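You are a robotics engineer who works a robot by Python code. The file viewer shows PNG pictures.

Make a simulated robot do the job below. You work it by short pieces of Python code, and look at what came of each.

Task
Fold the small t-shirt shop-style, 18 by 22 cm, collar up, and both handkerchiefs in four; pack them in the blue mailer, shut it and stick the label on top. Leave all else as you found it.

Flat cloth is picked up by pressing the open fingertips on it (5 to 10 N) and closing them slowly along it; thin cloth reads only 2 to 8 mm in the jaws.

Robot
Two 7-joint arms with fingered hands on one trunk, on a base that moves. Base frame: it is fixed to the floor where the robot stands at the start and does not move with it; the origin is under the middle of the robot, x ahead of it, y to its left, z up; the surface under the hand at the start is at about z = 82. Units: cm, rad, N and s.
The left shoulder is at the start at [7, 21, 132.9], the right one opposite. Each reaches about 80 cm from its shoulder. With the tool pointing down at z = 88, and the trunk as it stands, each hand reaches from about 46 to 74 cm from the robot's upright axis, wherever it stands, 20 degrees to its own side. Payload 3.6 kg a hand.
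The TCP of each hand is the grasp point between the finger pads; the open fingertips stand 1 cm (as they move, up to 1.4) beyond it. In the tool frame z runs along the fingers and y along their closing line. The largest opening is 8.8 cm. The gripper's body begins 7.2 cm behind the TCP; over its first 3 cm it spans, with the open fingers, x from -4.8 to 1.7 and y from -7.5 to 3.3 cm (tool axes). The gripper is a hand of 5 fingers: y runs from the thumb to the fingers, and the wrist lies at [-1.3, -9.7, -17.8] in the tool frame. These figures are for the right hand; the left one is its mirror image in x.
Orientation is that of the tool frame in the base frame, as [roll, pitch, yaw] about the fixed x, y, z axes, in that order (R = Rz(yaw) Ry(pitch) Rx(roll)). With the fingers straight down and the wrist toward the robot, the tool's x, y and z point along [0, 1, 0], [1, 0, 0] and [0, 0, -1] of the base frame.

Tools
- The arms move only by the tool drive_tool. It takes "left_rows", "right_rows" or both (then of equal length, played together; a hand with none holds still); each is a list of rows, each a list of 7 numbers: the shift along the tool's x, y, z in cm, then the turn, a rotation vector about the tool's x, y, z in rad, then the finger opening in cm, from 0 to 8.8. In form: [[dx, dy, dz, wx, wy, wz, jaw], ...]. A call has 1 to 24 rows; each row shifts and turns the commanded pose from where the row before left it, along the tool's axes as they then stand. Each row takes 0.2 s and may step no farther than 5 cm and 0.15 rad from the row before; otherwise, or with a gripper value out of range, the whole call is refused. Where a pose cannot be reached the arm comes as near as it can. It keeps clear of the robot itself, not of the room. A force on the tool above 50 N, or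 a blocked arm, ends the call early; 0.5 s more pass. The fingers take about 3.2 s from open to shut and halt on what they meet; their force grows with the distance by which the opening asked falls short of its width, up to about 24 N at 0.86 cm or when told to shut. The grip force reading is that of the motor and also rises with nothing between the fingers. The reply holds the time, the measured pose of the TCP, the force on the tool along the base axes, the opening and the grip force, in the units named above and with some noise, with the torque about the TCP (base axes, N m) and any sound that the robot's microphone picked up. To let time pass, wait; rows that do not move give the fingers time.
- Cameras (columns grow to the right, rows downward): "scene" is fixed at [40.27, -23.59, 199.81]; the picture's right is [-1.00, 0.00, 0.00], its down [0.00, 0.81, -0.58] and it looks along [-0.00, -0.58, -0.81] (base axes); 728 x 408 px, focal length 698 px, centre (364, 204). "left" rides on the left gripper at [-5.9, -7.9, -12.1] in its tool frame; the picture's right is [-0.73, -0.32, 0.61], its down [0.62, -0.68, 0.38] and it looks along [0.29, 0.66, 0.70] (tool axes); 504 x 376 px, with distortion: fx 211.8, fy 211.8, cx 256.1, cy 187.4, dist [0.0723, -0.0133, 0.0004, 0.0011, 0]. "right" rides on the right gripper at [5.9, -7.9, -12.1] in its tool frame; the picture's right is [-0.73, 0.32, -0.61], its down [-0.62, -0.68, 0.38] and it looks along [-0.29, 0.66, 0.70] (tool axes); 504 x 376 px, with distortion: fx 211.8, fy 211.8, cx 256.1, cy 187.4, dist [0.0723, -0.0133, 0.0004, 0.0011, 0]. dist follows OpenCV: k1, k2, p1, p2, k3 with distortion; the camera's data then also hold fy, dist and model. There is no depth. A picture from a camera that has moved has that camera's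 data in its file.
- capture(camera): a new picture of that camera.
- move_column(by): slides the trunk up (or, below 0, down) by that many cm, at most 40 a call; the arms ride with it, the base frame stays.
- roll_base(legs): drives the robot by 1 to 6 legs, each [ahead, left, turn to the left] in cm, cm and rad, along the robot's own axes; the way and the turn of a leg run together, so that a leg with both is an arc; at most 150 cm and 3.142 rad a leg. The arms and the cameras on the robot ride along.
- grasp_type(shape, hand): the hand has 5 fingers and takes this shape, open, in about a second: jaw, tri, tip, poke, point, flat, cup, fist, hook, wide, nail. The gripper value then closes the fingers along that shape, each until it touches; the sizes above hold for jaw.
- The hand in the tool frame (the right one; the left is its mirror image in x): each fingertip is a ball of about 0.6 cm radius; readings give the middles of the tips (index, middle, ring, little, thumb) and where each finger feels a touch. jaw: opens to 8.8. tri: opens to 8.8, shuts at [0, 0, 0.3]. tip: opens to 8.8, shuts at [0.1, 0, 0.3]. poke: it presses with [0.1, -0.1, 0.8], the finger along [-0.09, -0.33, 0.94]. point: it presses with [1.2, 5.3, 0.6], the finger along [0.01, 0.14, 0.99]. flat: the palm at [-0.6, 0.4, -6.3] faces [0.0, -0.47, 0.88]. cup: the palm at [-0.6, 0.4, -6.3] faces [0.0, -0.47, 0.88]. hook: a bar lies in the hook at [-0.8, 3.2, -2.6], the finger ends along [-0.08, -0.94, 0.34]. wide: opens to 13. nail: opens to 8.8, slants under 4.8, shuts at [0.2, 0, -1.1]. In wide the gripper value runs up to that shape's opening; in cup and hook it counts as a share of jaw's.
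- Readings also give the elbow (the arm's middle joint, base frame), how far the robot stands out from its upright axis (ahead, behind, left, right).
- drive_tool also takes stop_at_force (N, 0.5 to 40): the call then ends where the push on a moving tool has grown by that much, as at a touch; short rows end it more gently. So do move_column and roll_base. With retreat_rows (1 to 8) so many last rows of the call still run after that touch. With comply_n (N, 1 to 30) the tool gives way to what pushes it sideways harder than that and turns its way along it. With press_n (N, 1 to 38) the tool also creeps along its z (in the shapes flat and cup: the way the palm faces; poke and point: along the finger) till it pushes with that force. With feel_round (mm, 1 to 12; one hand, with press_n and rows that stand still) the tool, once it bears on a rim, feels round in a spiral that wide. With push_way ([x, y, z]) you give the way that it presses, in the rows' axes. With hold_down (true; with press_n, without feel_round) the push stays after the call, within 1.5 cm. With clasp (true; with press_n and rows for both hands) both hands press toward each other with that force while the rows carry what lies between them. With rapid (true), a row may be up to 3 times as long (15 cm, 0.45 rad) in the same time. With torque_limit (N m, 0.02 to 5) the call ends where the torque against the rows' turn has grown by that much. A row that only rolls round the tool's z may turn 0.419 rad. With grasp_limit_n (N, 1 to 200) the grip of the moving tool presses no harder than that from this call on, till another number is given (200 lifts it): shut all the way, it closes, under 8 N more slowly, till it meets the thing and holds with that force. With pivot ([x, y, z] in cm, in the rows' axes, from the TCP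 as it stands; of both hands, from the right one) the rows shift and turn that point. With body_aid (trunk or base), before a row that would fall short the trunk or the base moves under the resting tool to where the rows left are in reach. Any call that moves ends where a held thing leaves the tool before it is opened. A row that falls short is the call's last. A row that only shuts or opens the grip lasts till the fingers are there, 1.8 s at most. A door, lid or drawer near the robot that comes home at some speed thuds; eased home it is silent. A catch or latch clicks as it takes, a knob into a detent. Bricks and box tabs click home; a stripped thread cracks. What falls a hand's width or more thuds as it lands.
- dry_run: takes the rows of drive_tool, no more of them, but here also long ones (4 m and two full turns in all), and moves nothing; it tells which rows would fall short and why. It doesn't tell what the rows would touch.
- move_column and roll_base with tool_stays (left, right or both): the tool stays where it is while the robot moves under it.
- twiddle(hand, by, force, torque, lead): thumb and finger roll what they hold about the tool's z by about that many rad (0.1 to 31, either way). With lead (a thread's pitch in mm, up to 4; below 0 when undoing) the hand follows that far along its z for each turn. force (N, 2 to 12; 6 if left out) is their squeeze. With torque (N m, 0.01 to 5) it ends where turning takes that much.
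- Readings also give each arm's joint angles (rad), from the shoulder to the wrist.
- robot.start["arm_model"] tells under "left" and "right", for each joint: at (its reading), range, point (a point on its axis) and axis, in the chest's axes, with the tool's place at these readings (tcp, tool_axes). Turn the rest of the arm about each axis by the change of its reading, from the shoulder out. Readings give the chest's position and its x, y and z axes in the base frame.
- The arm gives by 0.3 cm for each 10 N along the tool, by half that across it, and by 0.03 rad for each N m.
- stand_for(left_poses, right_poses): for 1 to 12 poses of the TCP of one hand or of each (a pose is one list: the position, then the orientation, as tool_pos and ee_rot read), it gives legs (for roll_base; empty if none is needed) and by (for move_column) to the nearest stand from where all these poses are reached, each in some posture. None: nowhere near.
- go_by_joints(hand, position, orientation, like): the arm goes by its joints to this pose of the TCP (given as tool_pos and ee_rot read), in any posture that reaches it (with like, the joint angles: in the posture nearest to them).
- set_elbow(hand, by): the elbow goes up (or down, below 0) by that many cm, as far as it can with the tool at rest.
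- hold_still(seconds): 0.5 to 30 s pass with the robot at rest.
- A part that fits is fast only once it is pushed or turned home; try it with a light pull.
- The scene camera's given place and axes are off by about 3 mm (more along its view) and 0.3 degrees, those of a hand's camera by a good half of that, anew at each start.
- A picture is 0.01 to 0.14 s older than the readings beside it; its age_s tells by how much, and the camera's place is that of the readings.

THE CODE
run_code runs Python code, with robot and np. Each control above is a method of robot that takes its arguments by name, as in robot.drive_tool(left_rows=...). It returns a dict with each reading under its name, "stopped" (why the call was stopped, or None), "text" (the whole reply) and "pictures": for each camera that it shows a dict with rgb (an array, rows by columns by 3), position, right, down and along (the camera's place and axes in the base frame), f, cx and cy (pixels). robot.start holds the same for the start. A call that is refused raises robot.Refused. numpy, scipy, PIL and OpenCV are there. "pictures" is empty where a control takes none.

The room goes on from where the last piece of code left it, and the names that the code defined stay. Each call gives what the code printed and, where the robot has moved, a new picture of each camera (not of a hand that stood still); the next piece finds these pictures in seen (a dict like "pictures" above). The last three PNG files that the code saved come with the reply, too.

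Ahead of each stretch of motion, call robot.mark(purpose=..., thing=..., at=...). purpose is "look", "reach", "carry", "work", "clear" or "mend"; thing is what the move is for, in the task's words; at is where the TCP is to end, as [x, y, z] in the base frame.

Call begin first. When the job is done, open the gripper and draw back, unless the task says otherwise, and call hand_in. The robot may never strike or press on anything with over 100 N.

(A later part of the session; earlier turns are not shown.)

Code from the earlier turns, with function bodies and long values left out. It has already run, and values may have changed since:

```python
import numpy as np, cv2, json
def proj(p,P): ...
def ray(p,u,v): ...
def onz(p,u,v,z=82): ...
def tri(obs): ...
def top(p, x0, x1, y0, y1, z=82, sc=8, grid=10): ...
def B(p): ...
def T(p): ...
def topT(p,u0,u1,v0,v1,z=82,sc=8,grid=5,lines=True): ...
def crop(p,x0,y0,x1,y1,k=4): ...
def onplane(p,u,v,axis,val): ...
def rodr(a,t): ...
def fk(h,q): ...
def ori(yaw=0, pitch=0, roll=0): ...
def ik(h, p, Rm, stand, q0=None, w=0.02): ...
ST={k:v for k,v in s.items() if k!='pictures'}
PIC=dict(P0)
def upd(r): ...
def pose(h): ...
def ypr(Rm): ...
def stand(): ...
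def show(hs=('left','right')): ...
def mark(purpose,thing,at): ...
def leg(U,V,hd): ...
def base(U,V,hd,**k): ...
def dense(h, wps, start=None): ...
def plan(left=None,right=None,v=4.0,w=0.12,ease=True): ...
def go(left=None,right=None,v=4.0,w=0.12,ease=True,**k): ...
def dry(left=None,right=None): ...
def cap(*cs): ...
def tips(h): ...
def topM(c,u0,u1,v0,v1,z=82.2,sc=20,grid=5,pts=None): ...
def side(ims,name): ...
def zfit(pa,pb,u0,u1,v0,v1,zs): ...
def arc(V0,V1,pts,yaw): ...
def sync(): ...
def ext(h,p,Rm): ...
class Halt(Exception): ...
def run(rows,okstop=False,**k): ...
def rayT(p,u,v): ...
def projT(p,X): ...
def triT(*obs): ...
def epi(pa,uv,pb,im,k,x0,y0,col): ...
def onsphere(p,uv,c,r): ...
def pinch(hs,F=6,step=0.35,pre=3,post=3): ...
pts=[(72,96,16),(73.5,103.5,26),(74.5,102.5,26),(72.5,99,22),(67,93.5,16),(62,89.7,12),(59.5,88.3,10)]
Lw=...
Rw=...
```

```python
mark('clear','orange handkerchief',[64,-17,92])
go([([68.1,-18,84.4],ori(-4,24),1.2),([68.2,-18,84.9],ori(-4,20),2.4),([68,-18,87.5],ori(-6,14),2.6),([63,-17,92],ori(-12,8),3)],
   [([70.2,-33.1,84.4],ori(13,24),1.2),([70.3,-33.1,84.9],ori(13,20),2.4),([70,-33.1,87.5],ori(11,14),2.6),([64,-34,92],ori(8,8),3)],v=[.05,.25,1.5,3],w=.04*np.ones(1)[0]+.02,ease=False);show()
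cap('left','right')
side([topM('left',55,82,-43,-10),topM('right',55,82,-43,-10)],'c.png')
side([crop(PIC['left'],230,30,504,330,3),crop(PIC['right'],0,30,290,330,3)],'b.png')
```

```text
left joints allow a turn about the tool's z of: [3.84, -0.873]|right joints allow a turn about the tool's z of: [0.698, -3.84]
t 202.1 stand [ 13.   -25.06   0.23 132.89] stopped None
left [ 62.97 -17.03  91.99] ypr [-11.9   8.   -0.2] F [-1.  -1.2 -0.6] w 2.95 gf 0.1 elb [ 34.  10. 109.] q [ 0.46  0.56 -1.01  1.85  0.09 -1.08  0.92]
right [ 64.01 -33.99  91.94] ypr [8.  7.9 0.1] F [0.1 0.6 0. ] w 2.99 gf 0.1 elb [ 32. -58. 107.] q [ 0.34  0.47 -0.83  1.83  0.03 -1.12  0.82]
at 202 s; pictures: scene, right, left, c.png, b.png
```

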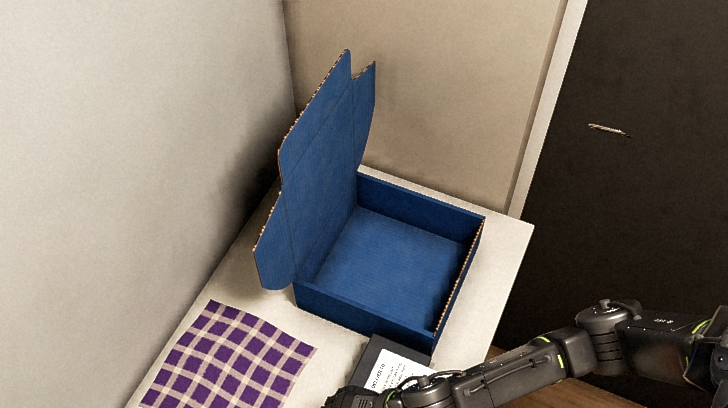

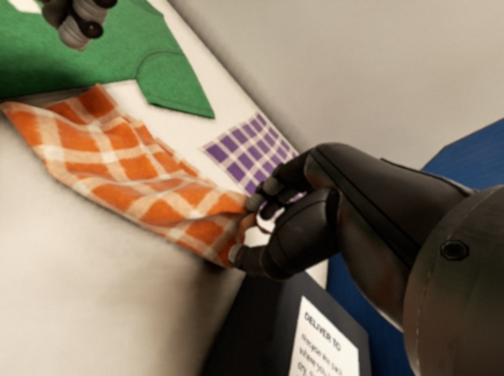

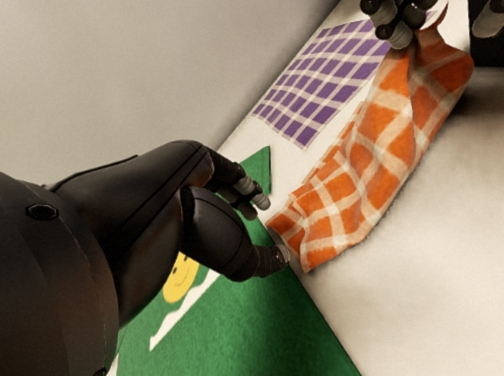

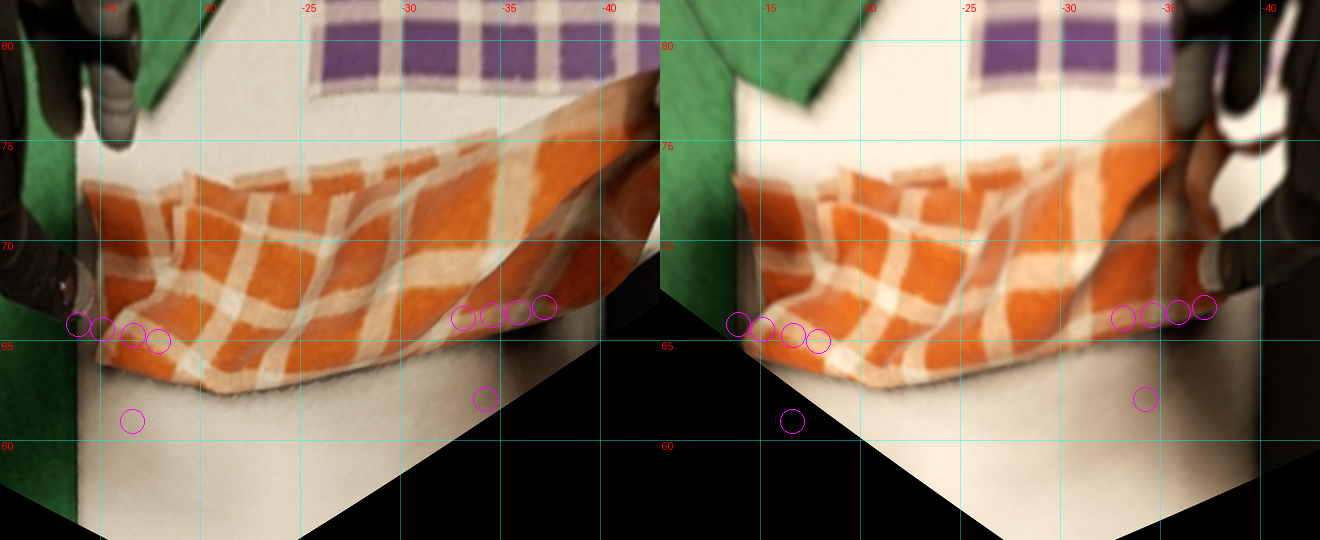

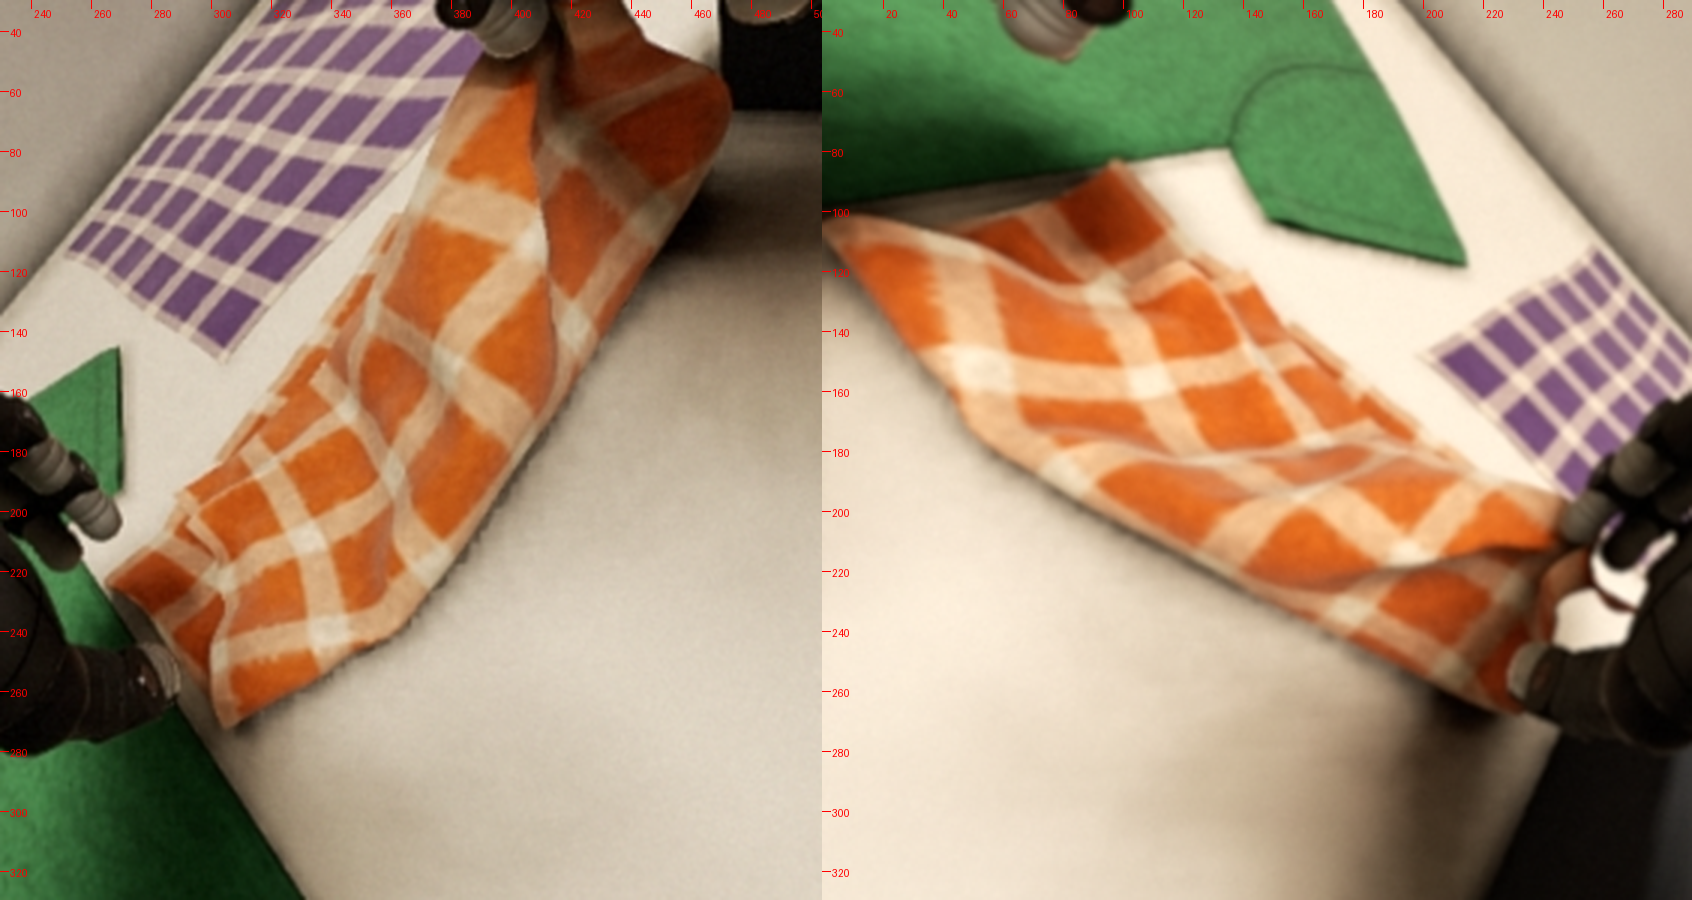

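```python
side([crop(PIC['left'],340,0,504,110,6),crop(PIC['right'],210,160,310,270,6)],'a.png')
mark('mend','orange handkerchief',[68.5,-32.5,85])
go(None,[([67,-32.8,89],ori(10,8),3),([68.6,-32.3,85],ori(11,6),3)],v=1.5);show(['right']);print(ST['right_fingertips'])
cap('left','right')
side([topM('left',55,82,-43,-10),topM('right',55,82,-43,-10)],'c.png')
side([crop(PIC['left'],230,30,504,330,3),crop(PIC['right'],0,30,290,330,3)],'b.png')
```

```text
right joints allow a turn about the tool's z of: [1.047, -1.745]
t 204.0 stand [ 13.   -25.06   0.23 132.89] stopped None
right [ 68.56 -32.25  85.05] ypr [11.   6.4  0. ] F [0.1 0.6 0.4] w 2.99 gf 0.1 elb [ 35. -54. 107.] q [ 0.44  0.33 -0.87  1.41  0.05 -0.86  0.74]
[[0.5, 2.11, 0.28], [-0.91, 2.07, 0.25], [-2.24, 2.18, 0.01], [-3.56, 2.28, -1.02], [-0.02, -2.07, 0.16]]
at 204 s; pictures: scene, right, a.png, c.png, b.png
```

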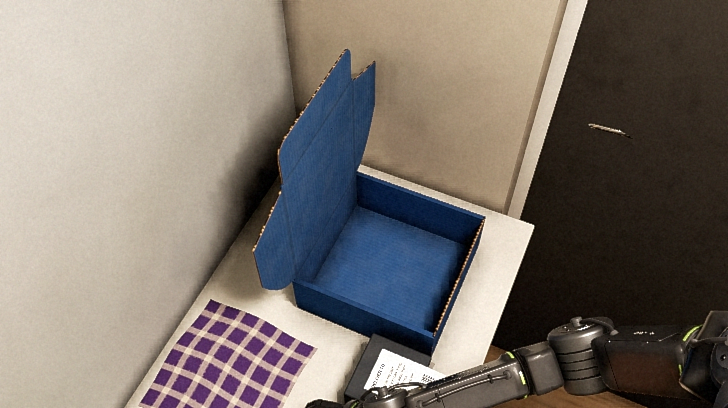

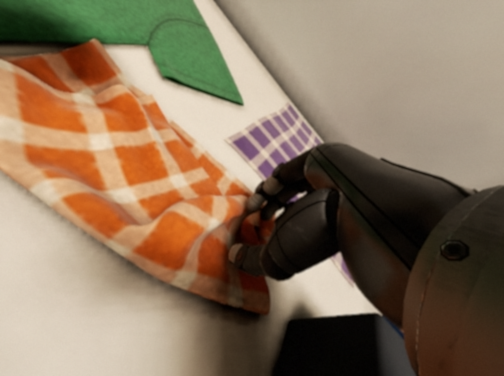

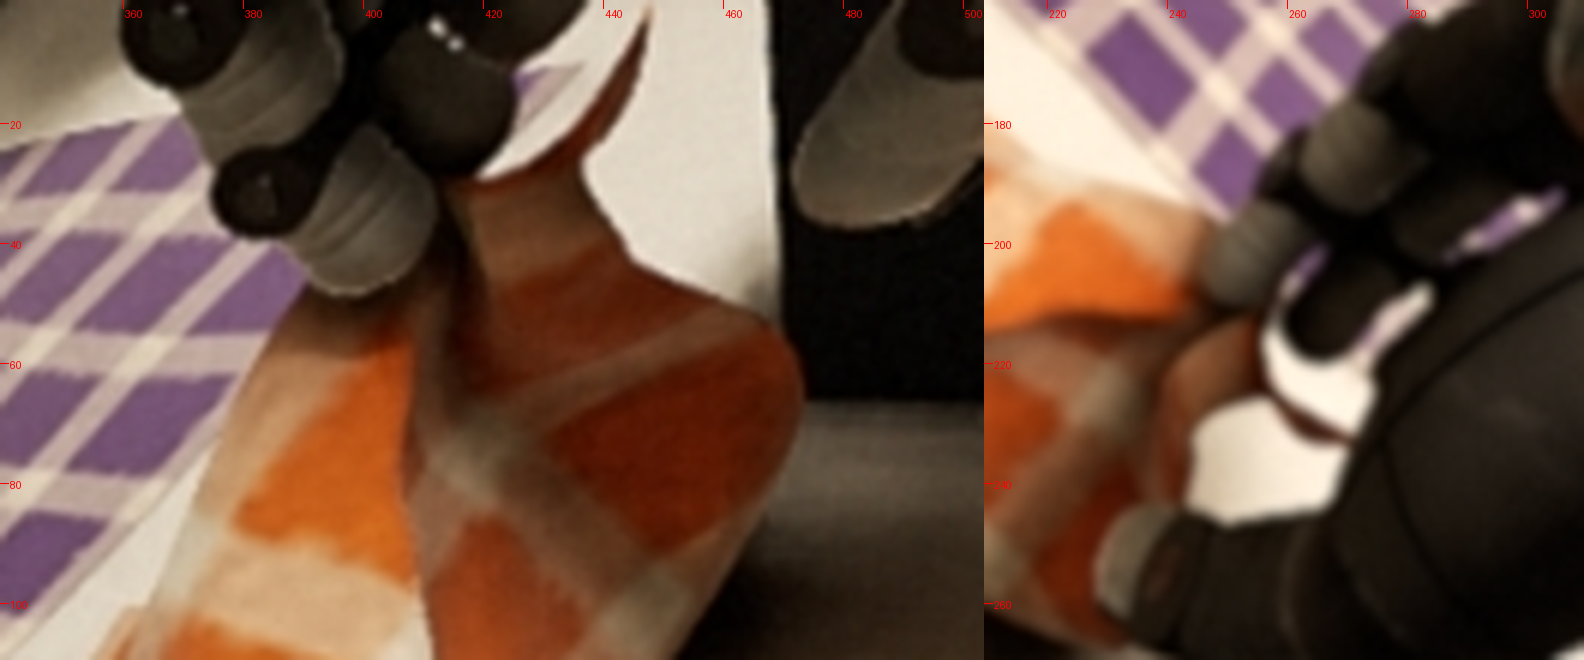

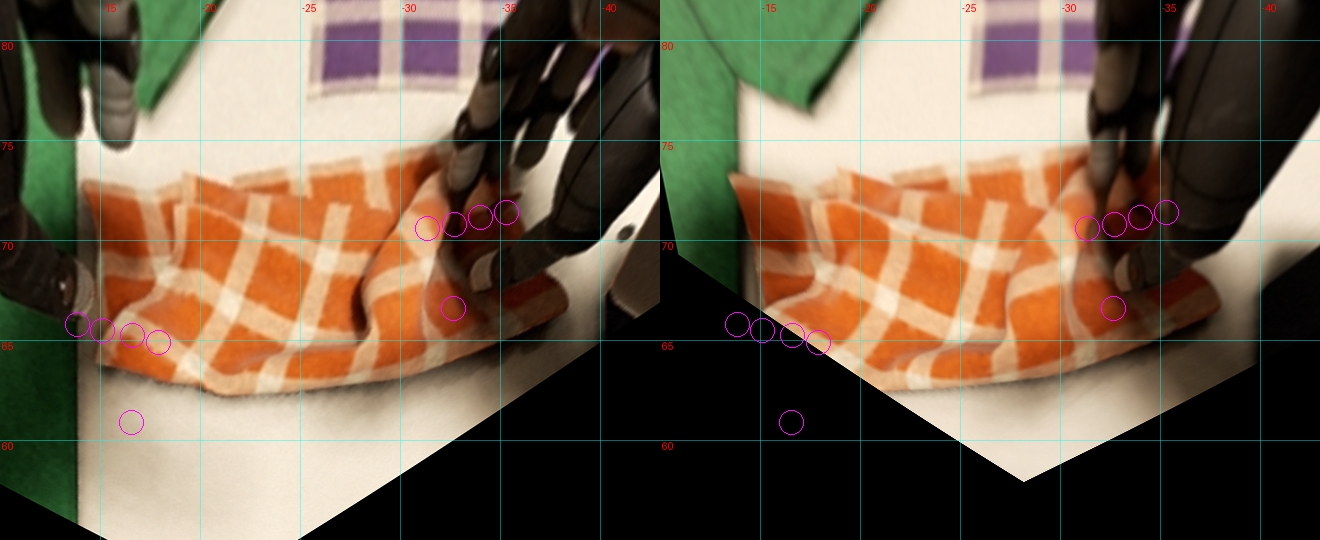

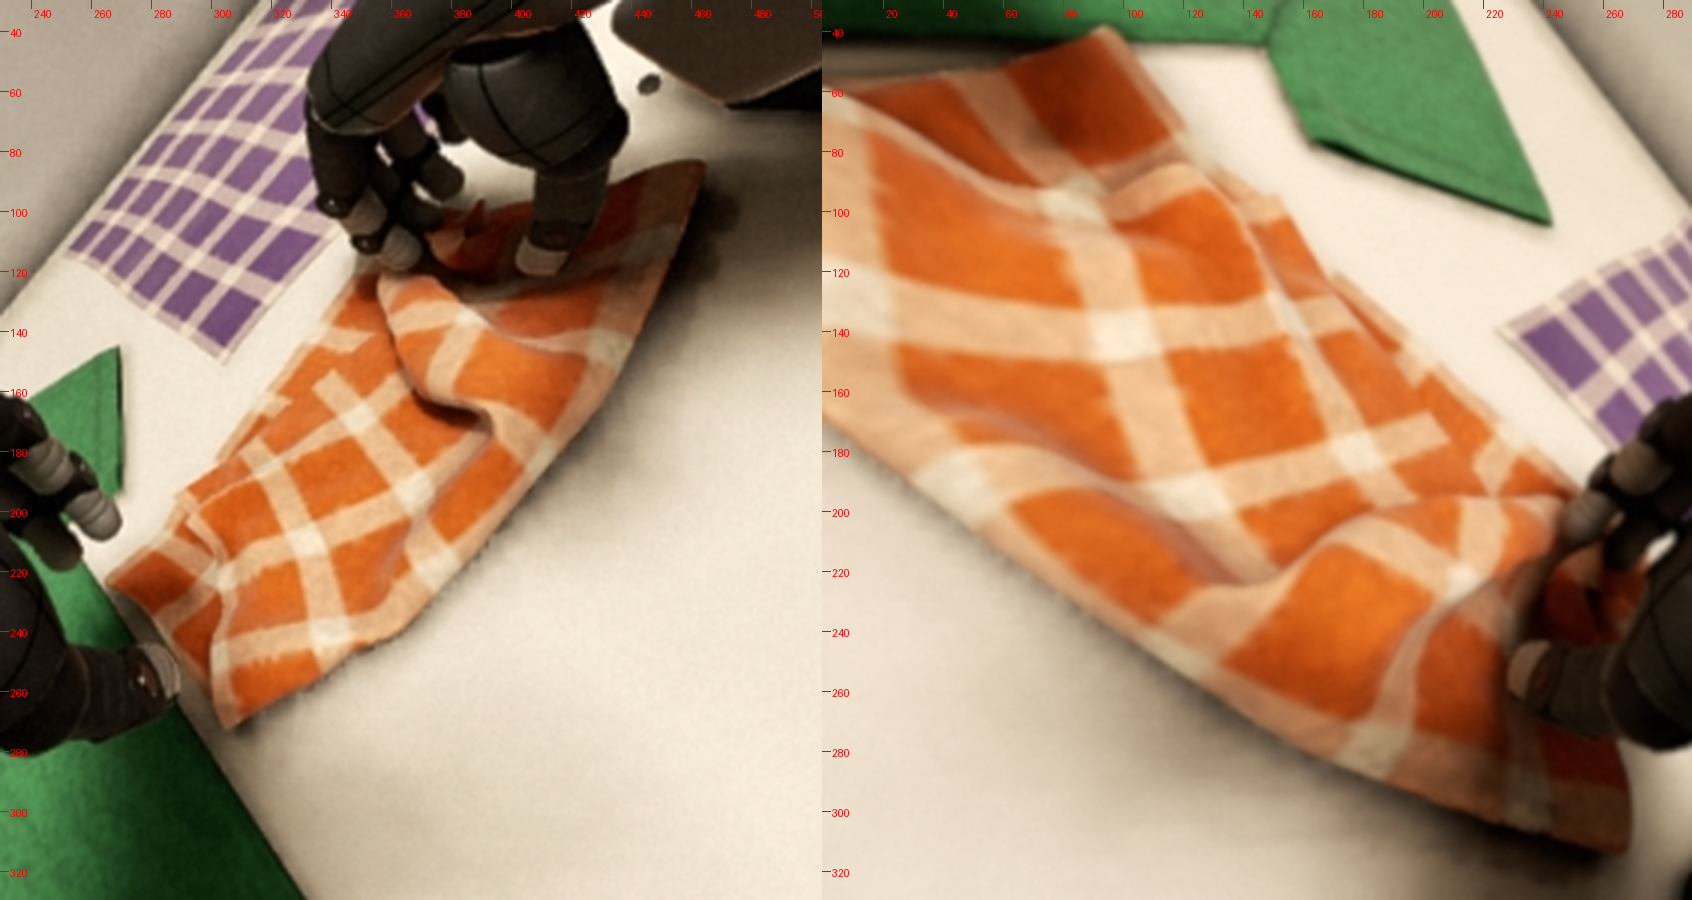

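```python
mark('mend','orange handkerchief',[69.8,-17,83.2])
oL=ori(-22,0)
go([([69,-20,87.5],oL,0.8),([70.1,-21.2,84.0],oL,0.6)],[([68.9,-32.6,84.5],ori(12,2),3),([69,-32.8,84.0],ori(12,1),3)],v=[2.5,1.5])
r=run({'left_rows':[[0,0,0,0,0,0,.6]]*5,'right_rows':[[0,0,0,0,0,0,3]]*5},press_n=3.5);show()
pL,RL=pose('left')
d=RL.T@np.array([-.1,.6,0])
r=run({'left_rows':[[*map(float,d),0,0,0,.6]]*7,'right_rows':[[0,0,0,0,0,0,3]]*7},press_n=3.5);show()
cap('left','right')
side([topM('left',55,82,-43,-10),topM('right',55,82,-43,-10)],'c.png')
side([crop(PIC['left'],200,30,504,376,3),crop(PIC['right'],0,0,290,330,3)],'b.png')
```

```text
left joints allow a turn about the tool's z of: [1.047, -1.396]|right joints allow a turn about the tool's z of: [1.047, -1.396]
left joints allow a turn about the tool's z of: [1.047, -1.396]|right joints allow a turn about the tool's z of: [1.222, -1.396]
t 207.4 stand [ 13.   -25.06   0.23 132.89] stopped None
left [ 70.13 -21.11  83.24] ypr [-21.9   0.    0.3] F [-0.9 -0.3 -0.5] w 0.59 gf 0.2 elb [ 40.   1. 110.] q [ 0.67  0.26 -1.11  1.14  0.38 -0.76  0.56]
right [ 69.05 -32.87  83.48] ypr [11.9  1.  -0.2] F [0.5 0.5 0.5] w 2.99 gf 0.0 elb [ 36. -53. 108.] q [ 0.5   0.31 -0.89  1.3   0.18 -0.87  0.65]
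left joints allow a turn about the tool's z of: [1.047, -1.396]|right joints allow a turn about the tool's z of: [1.222, -1.396]
t 209.5 stand [ 13.   -25.06   0.23 132.9 ] stopped None
left [ 69.4  -17.12  83.09] ypr [-22.    0.2   0.2] F [-0.3 -3.   4.3] w 0.44 gf 0.1 elb [ 39.   5. 110.] q [ 0.64  0.37 -1.09  1.23  0.43 -0.73  0.52]
right [ 69.03 -32.85  83.07] ypr [11.9  1.  -0.2] F [0.3 0.7 3.9] w 3.08 gf 0.1 elb [ 36. -53. 107.] q [ 0.5   0.3  -0.89  1.28  0.18 -0.86  0.65]
at 210 s; pictures: scene, right, left, c.png, b.png
```

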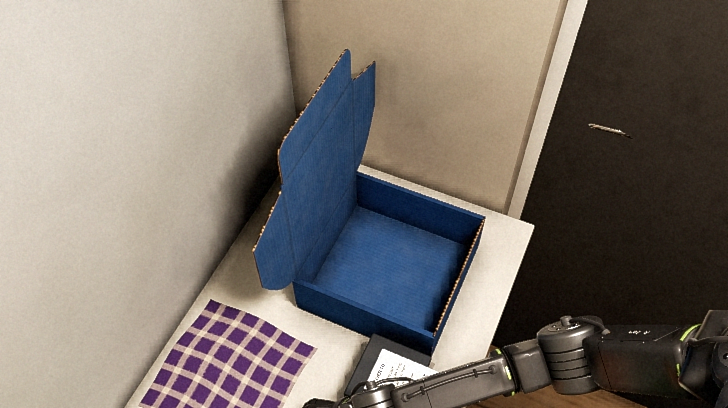

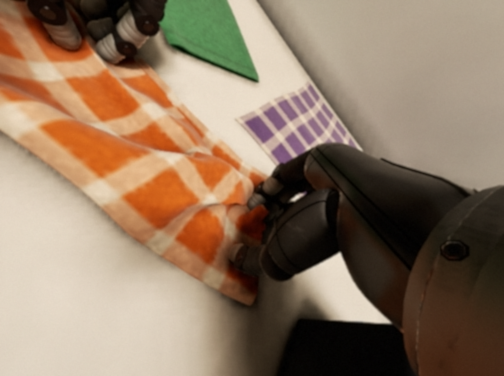

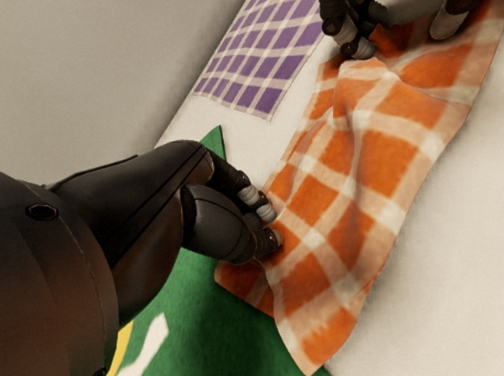

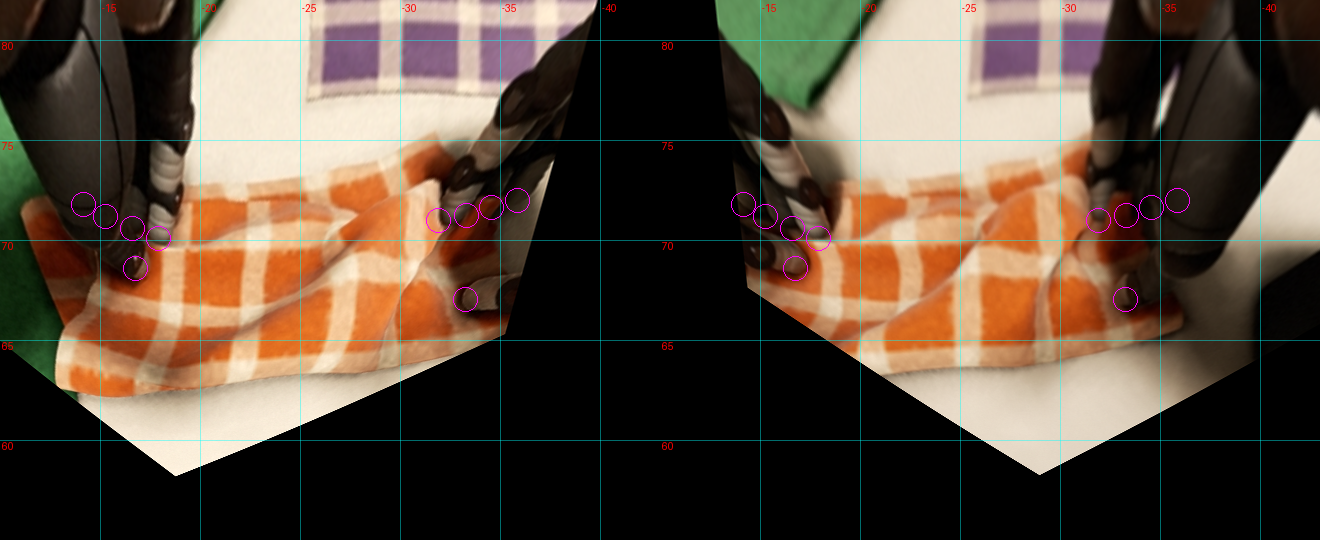

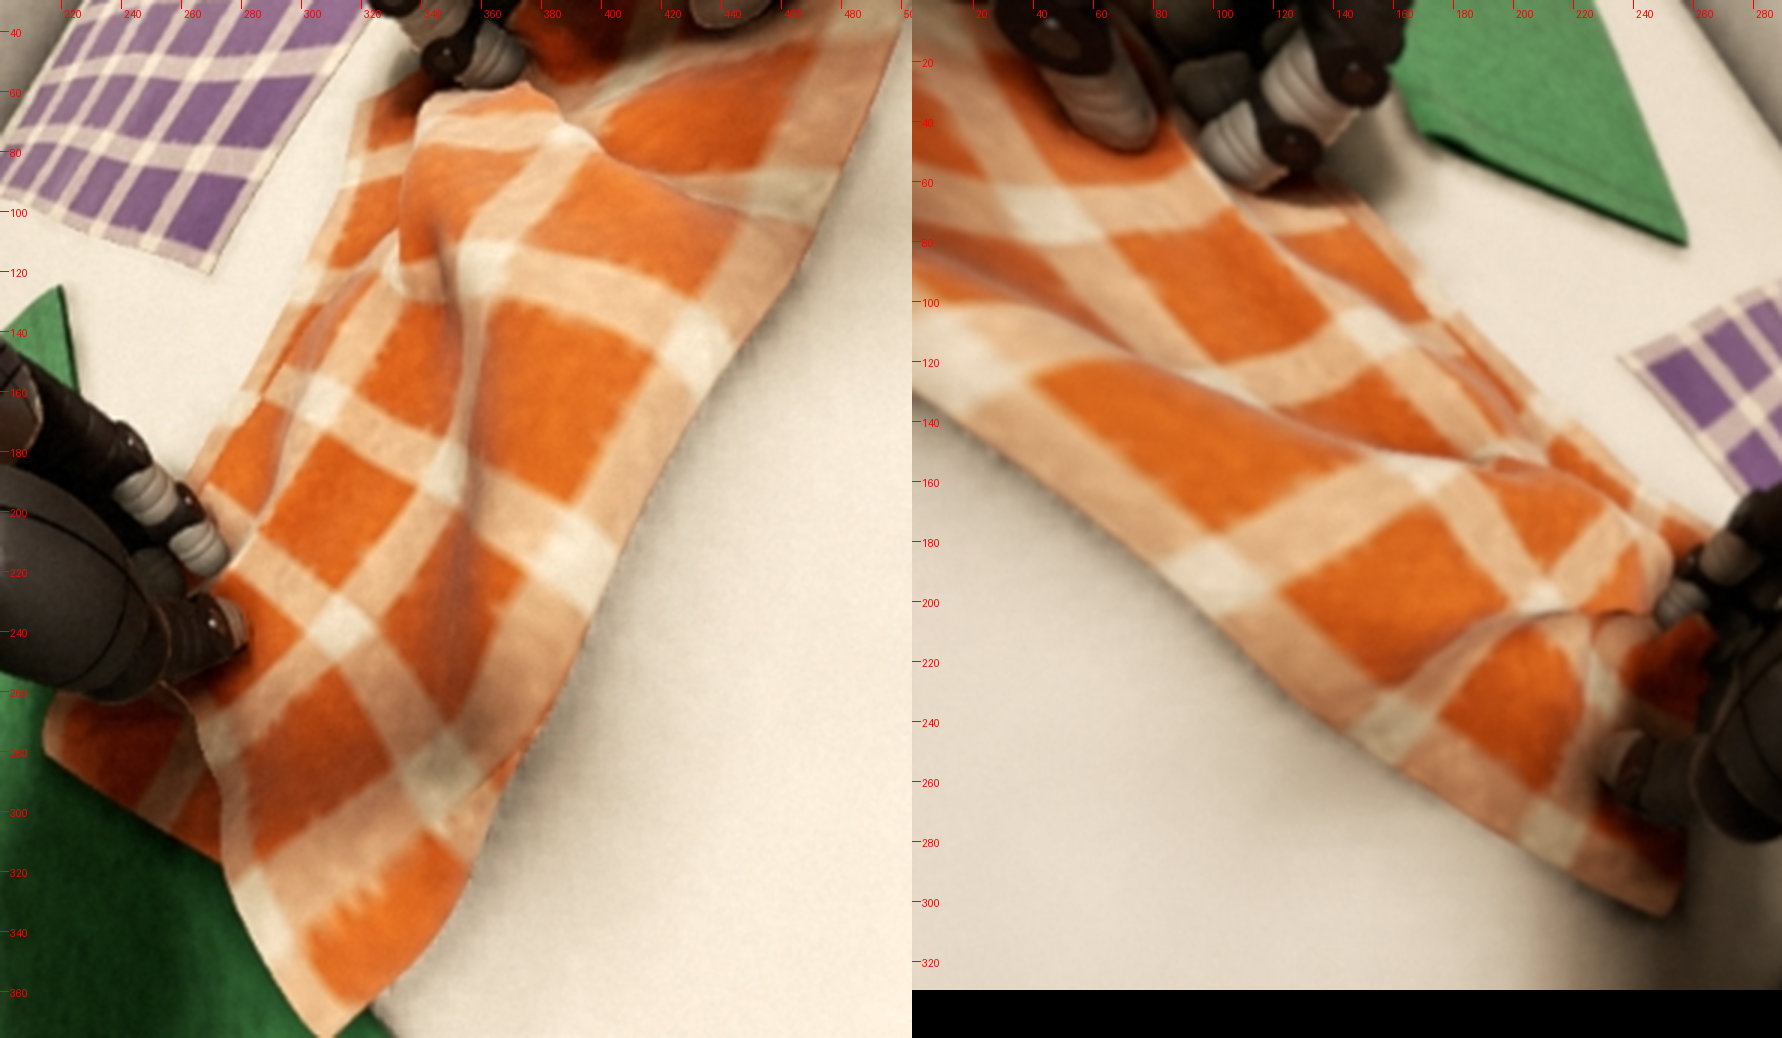

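```python
oR=ori(10,0)
go(None,[([69.1,-32.6,84.3],oR,3),([69.6,-29.8,84.3],oR,3),([69.6,-29.8,83.4],oR,3)],v=1.0)
r=run({'right_rows':[[0,0,0,0,0,0,3]]*7},press_n=9,hold_down=True);show()
cap('left','right');side([topM('left',55,82,-43,-7),topM('right',55,82,-43,-7)],'a.png')
pL,RL=pose('left')
d=RL.T@np.array([0,.55,0])
r=run({'left_rows':[[*map(float,d),0,0,0,.6]]*7},press_n=2.5);show()
cap('left','right')
side([topM('left',55,82,-43,-7),topM('right',55,82,-43,-7)],'c.png')
side([crop(PIC['left'],200,30,504,376,3),crop(PIC['right'],0,0,290,330,3)],'b.png')
```

```text
right joints allow a turn about the tool's z of: [1.222, -1.396]
right joints allow a turn about the tool's z of: [1.047, -1.222]
t 213.7 stand [ 13.   -25.06   0.23 132.89] stopped None
left [ 69.38 -16.95  83.02] ypr [-21.9   0.2   0.3] F [-0.7 -0.7  2.8] w 0.59 gf 0.9 elb [ 39.   5. 110.] q [ 0.64  0.37 -1.09  1.22  0.43 -0.73  0.52]
right [ 69.66 -29.78  83.07] ypr [9.9 0.2 0.2] F [ 0.5 -0.9  8.5] w 3.12 gf 0.0 elb [ 37. -50. 108.] q [ 0.53  0.2  -0.88  1.19  0.13 -0.89  0.69]
left joints allow a turn about the tool's z of: [0.349, -1.571]
t 215.9 stand [ 13.01 -25.06   0.23 132.89] stopped None
left [ 69.46 -13.25  83.11] ypr [-21.9   0.2   0.2] F [-1.2 -3.8  4.1] w 0.48 gf 0.6 elb [ 38.   7. 111.] q [ 0.63  0.46 -1.08  1.25  0.51 -0.7   0.46]
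right [ 69.71 -29.71  83.03] ypr [9.9 0.3 0.2] F [2.1 1.4 7.8] w 2.44 gf 0.0 elb [ 37. -50. 108.] q [ 0.53  0.2  -0.88  1.19  0.13 -0.88  0.69]
at 217 s; pictures: scene, right, left, a.png, c.png, b.png
```

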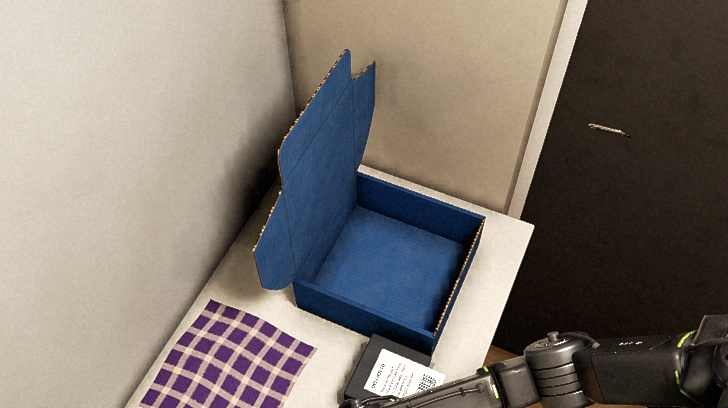

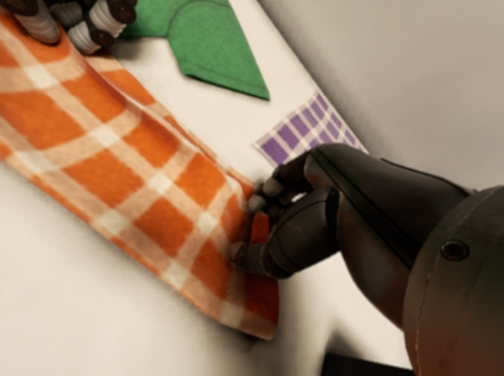

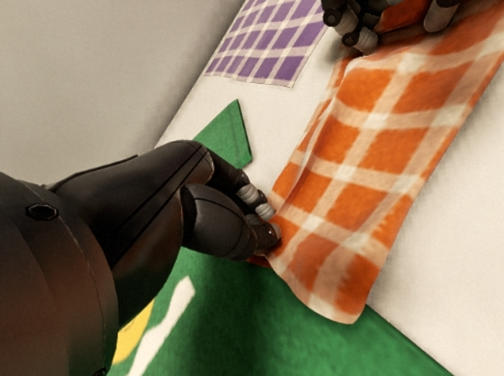

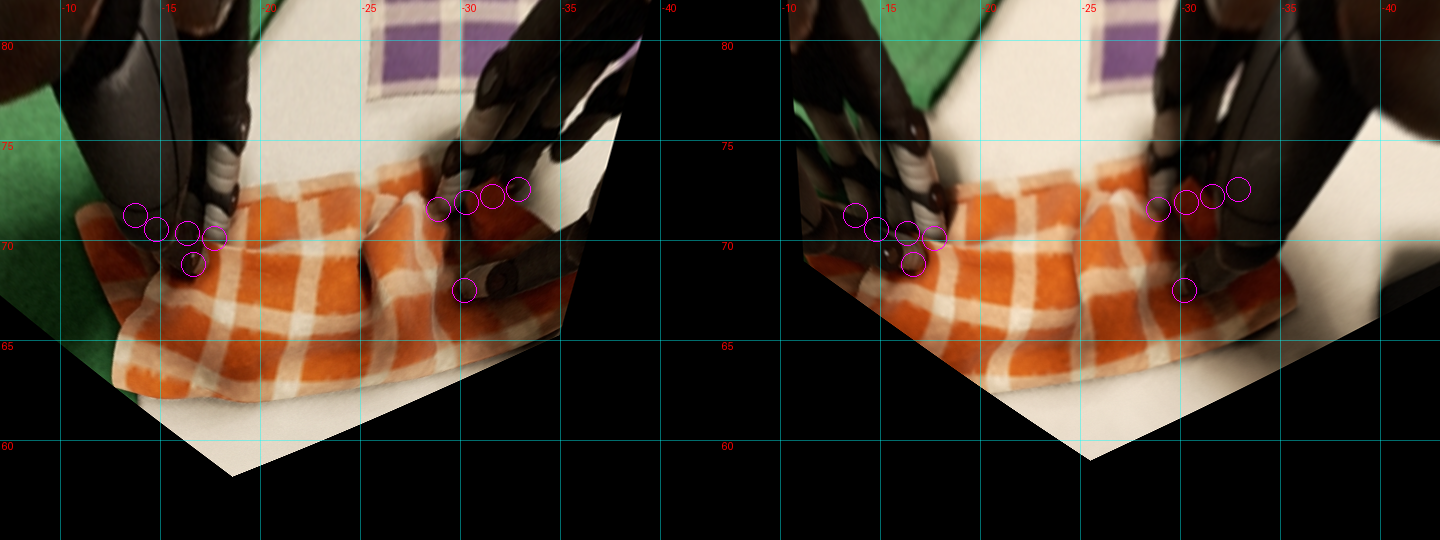

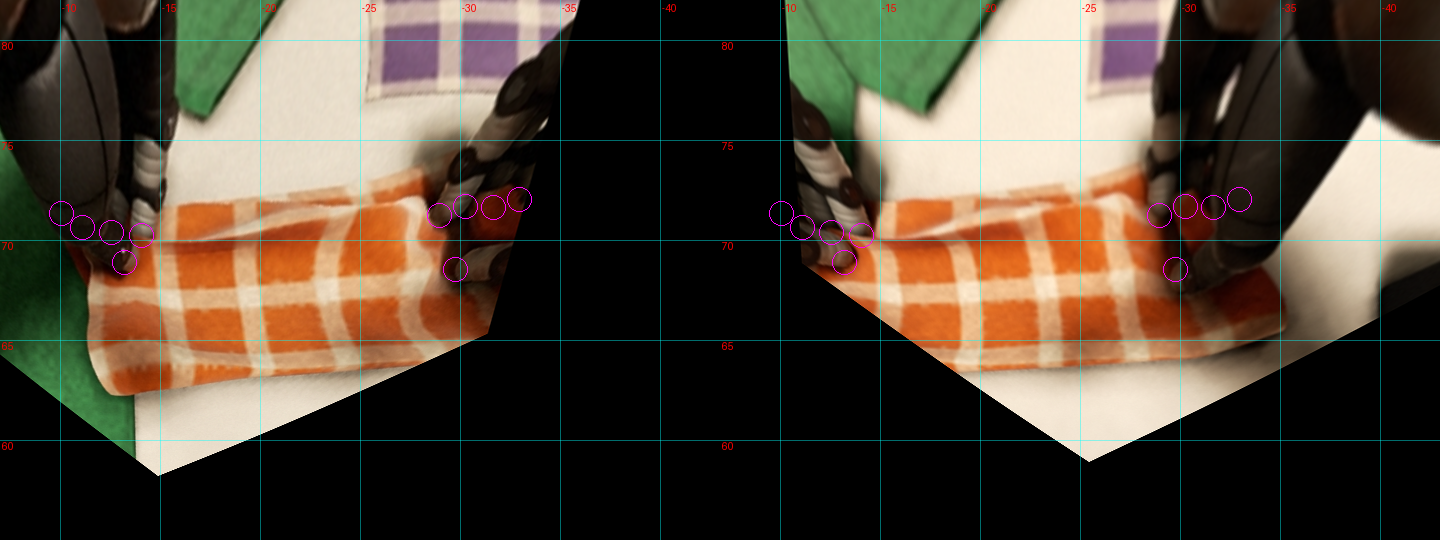

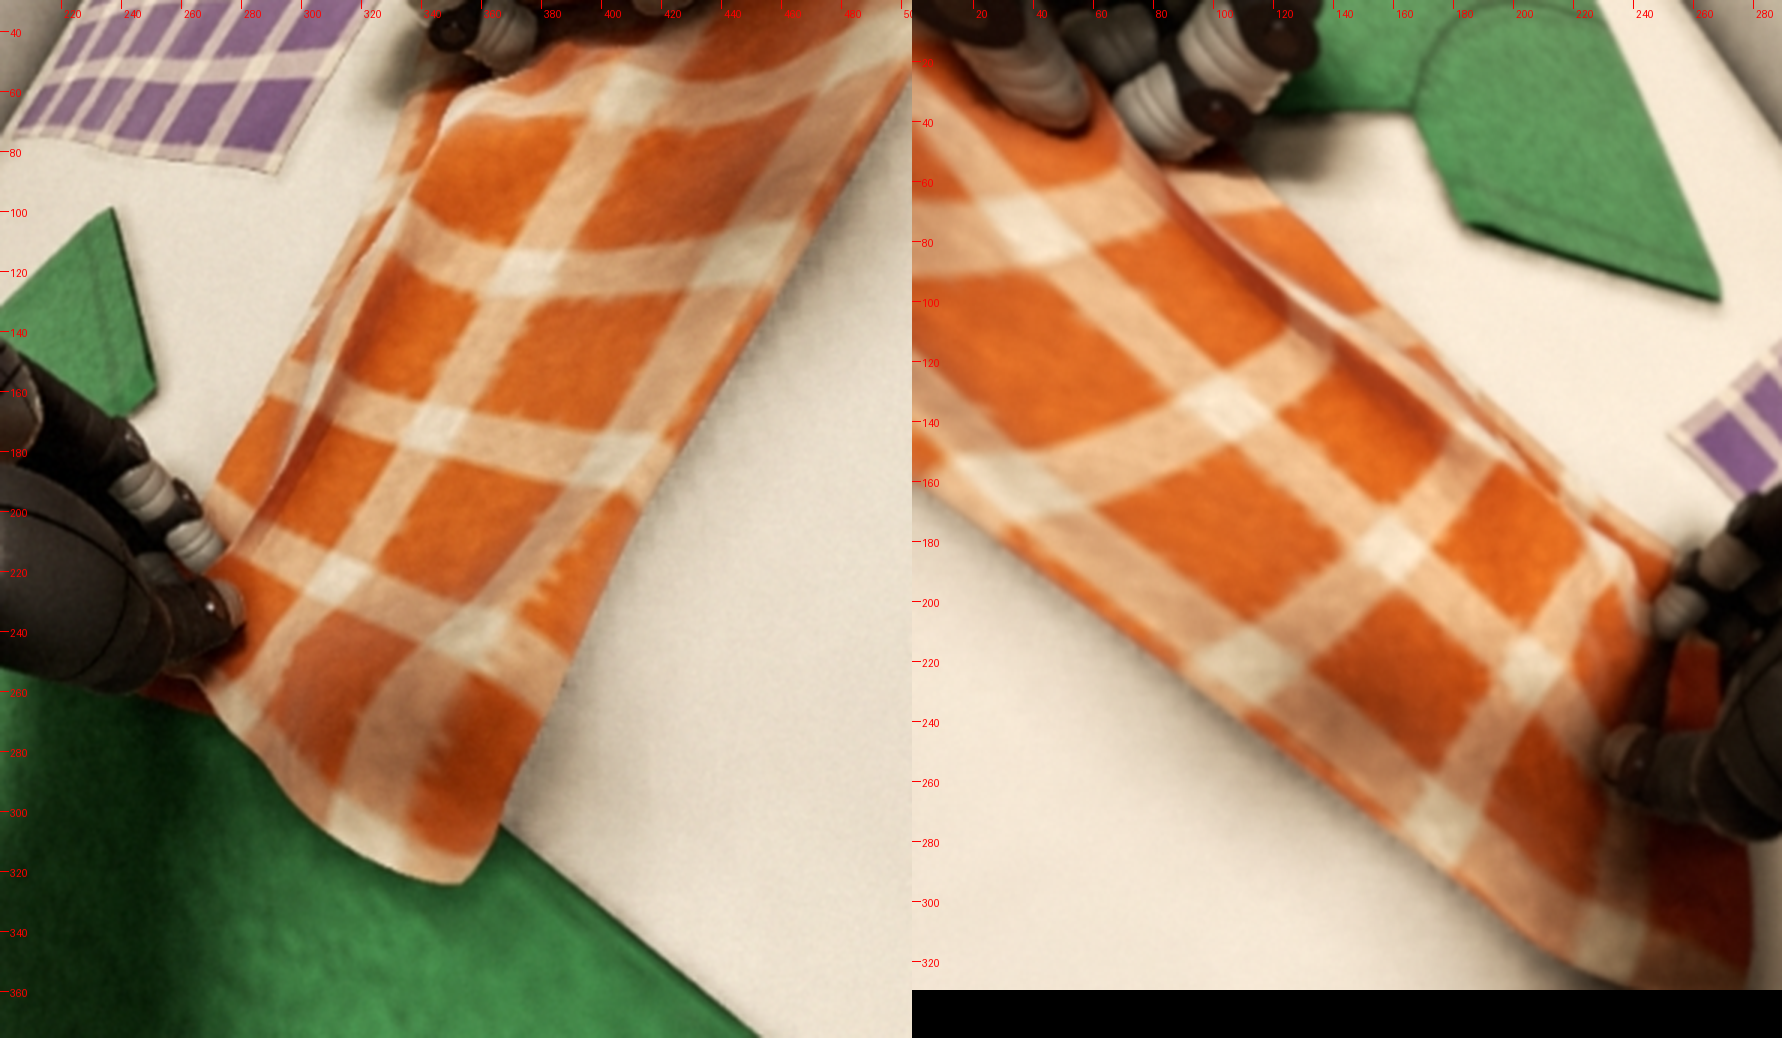

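```python
go([([69.4,-13.5,84.5],ori(-22,0),.6),([66,-13,90],ori(-22,5),2.5)],None,v=[1,2.5])
pR,RR=pose('right')
d=RR.T@np.array([.2,-.6,0])
r=run({'right_rows':[[*map(float,d),0,0,0,3]]*7},press_n=4);show(['right'])
cap('left','right');side([topM('left',55,82,-43,-7),topM('right',55,82,-43,-7)],'a.png')
pR,RR=pose('right');th=tips('right')[4];print(th)
def thumb_at(th,Rm,j): return th-Rm@np.array([0,-(j/2+.6),.22])
th0=np.array([th[0],th[1],82.78])
W=[(thumb_at(th0,ori(10,p),j),ori(10,p),j) for p,j in [(8,3),(14,3.4),(16,4.2),(16,5),(16,5.8)]]
go(None,W,v=.5,w=.05,ease=False);show(['right'])
cap('left','right')
side([topM('left',55,82,-43,-7),topM('right',55,82,-43,-7)],'c.png')
side([crop(PIC['left'],280,0,504,200,4),crop(PIC['right'],140,130,330,330,4)],'b.png')
```

```text
left joints allow a turn about the tool's z of: [2.094, -0.873]
right joints allow a turn about the tool's z of: [1.396, -1.222]
t 222.1 stand [ 13.   -25.06   0.23 132.89] stopped None
right [ 71.04 -33.91  83.12] ypr [10.   0.1  0.2] F [-0.   1.7  4.5] w 2.88 gf 0.0 elb [ 38. -52. 108.] q [ 0.54  0.27 -0.85  1.19  0.22 -0.84  0.61]
[ 68.88 -34.33  82.78]
right joints allow a turn about the tool's z of: [1.047, -0.698]
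t 224.2 stand [ 13.01 -25.06   0.23 132.9 ] stopped None
right [ 72.1  -33.77  84.07] ypr [10.1 15.4  0.1] F [1.2 1.2 8.5] w 6.27 gf 0.2 elb [ 34. -53. 106.] q [ 0.41  0.28 -0.78  1.26 -0.12 -0.62  0.79]
at 224 s; pictures: scene, right, left, a.png, c.png, b.png
```

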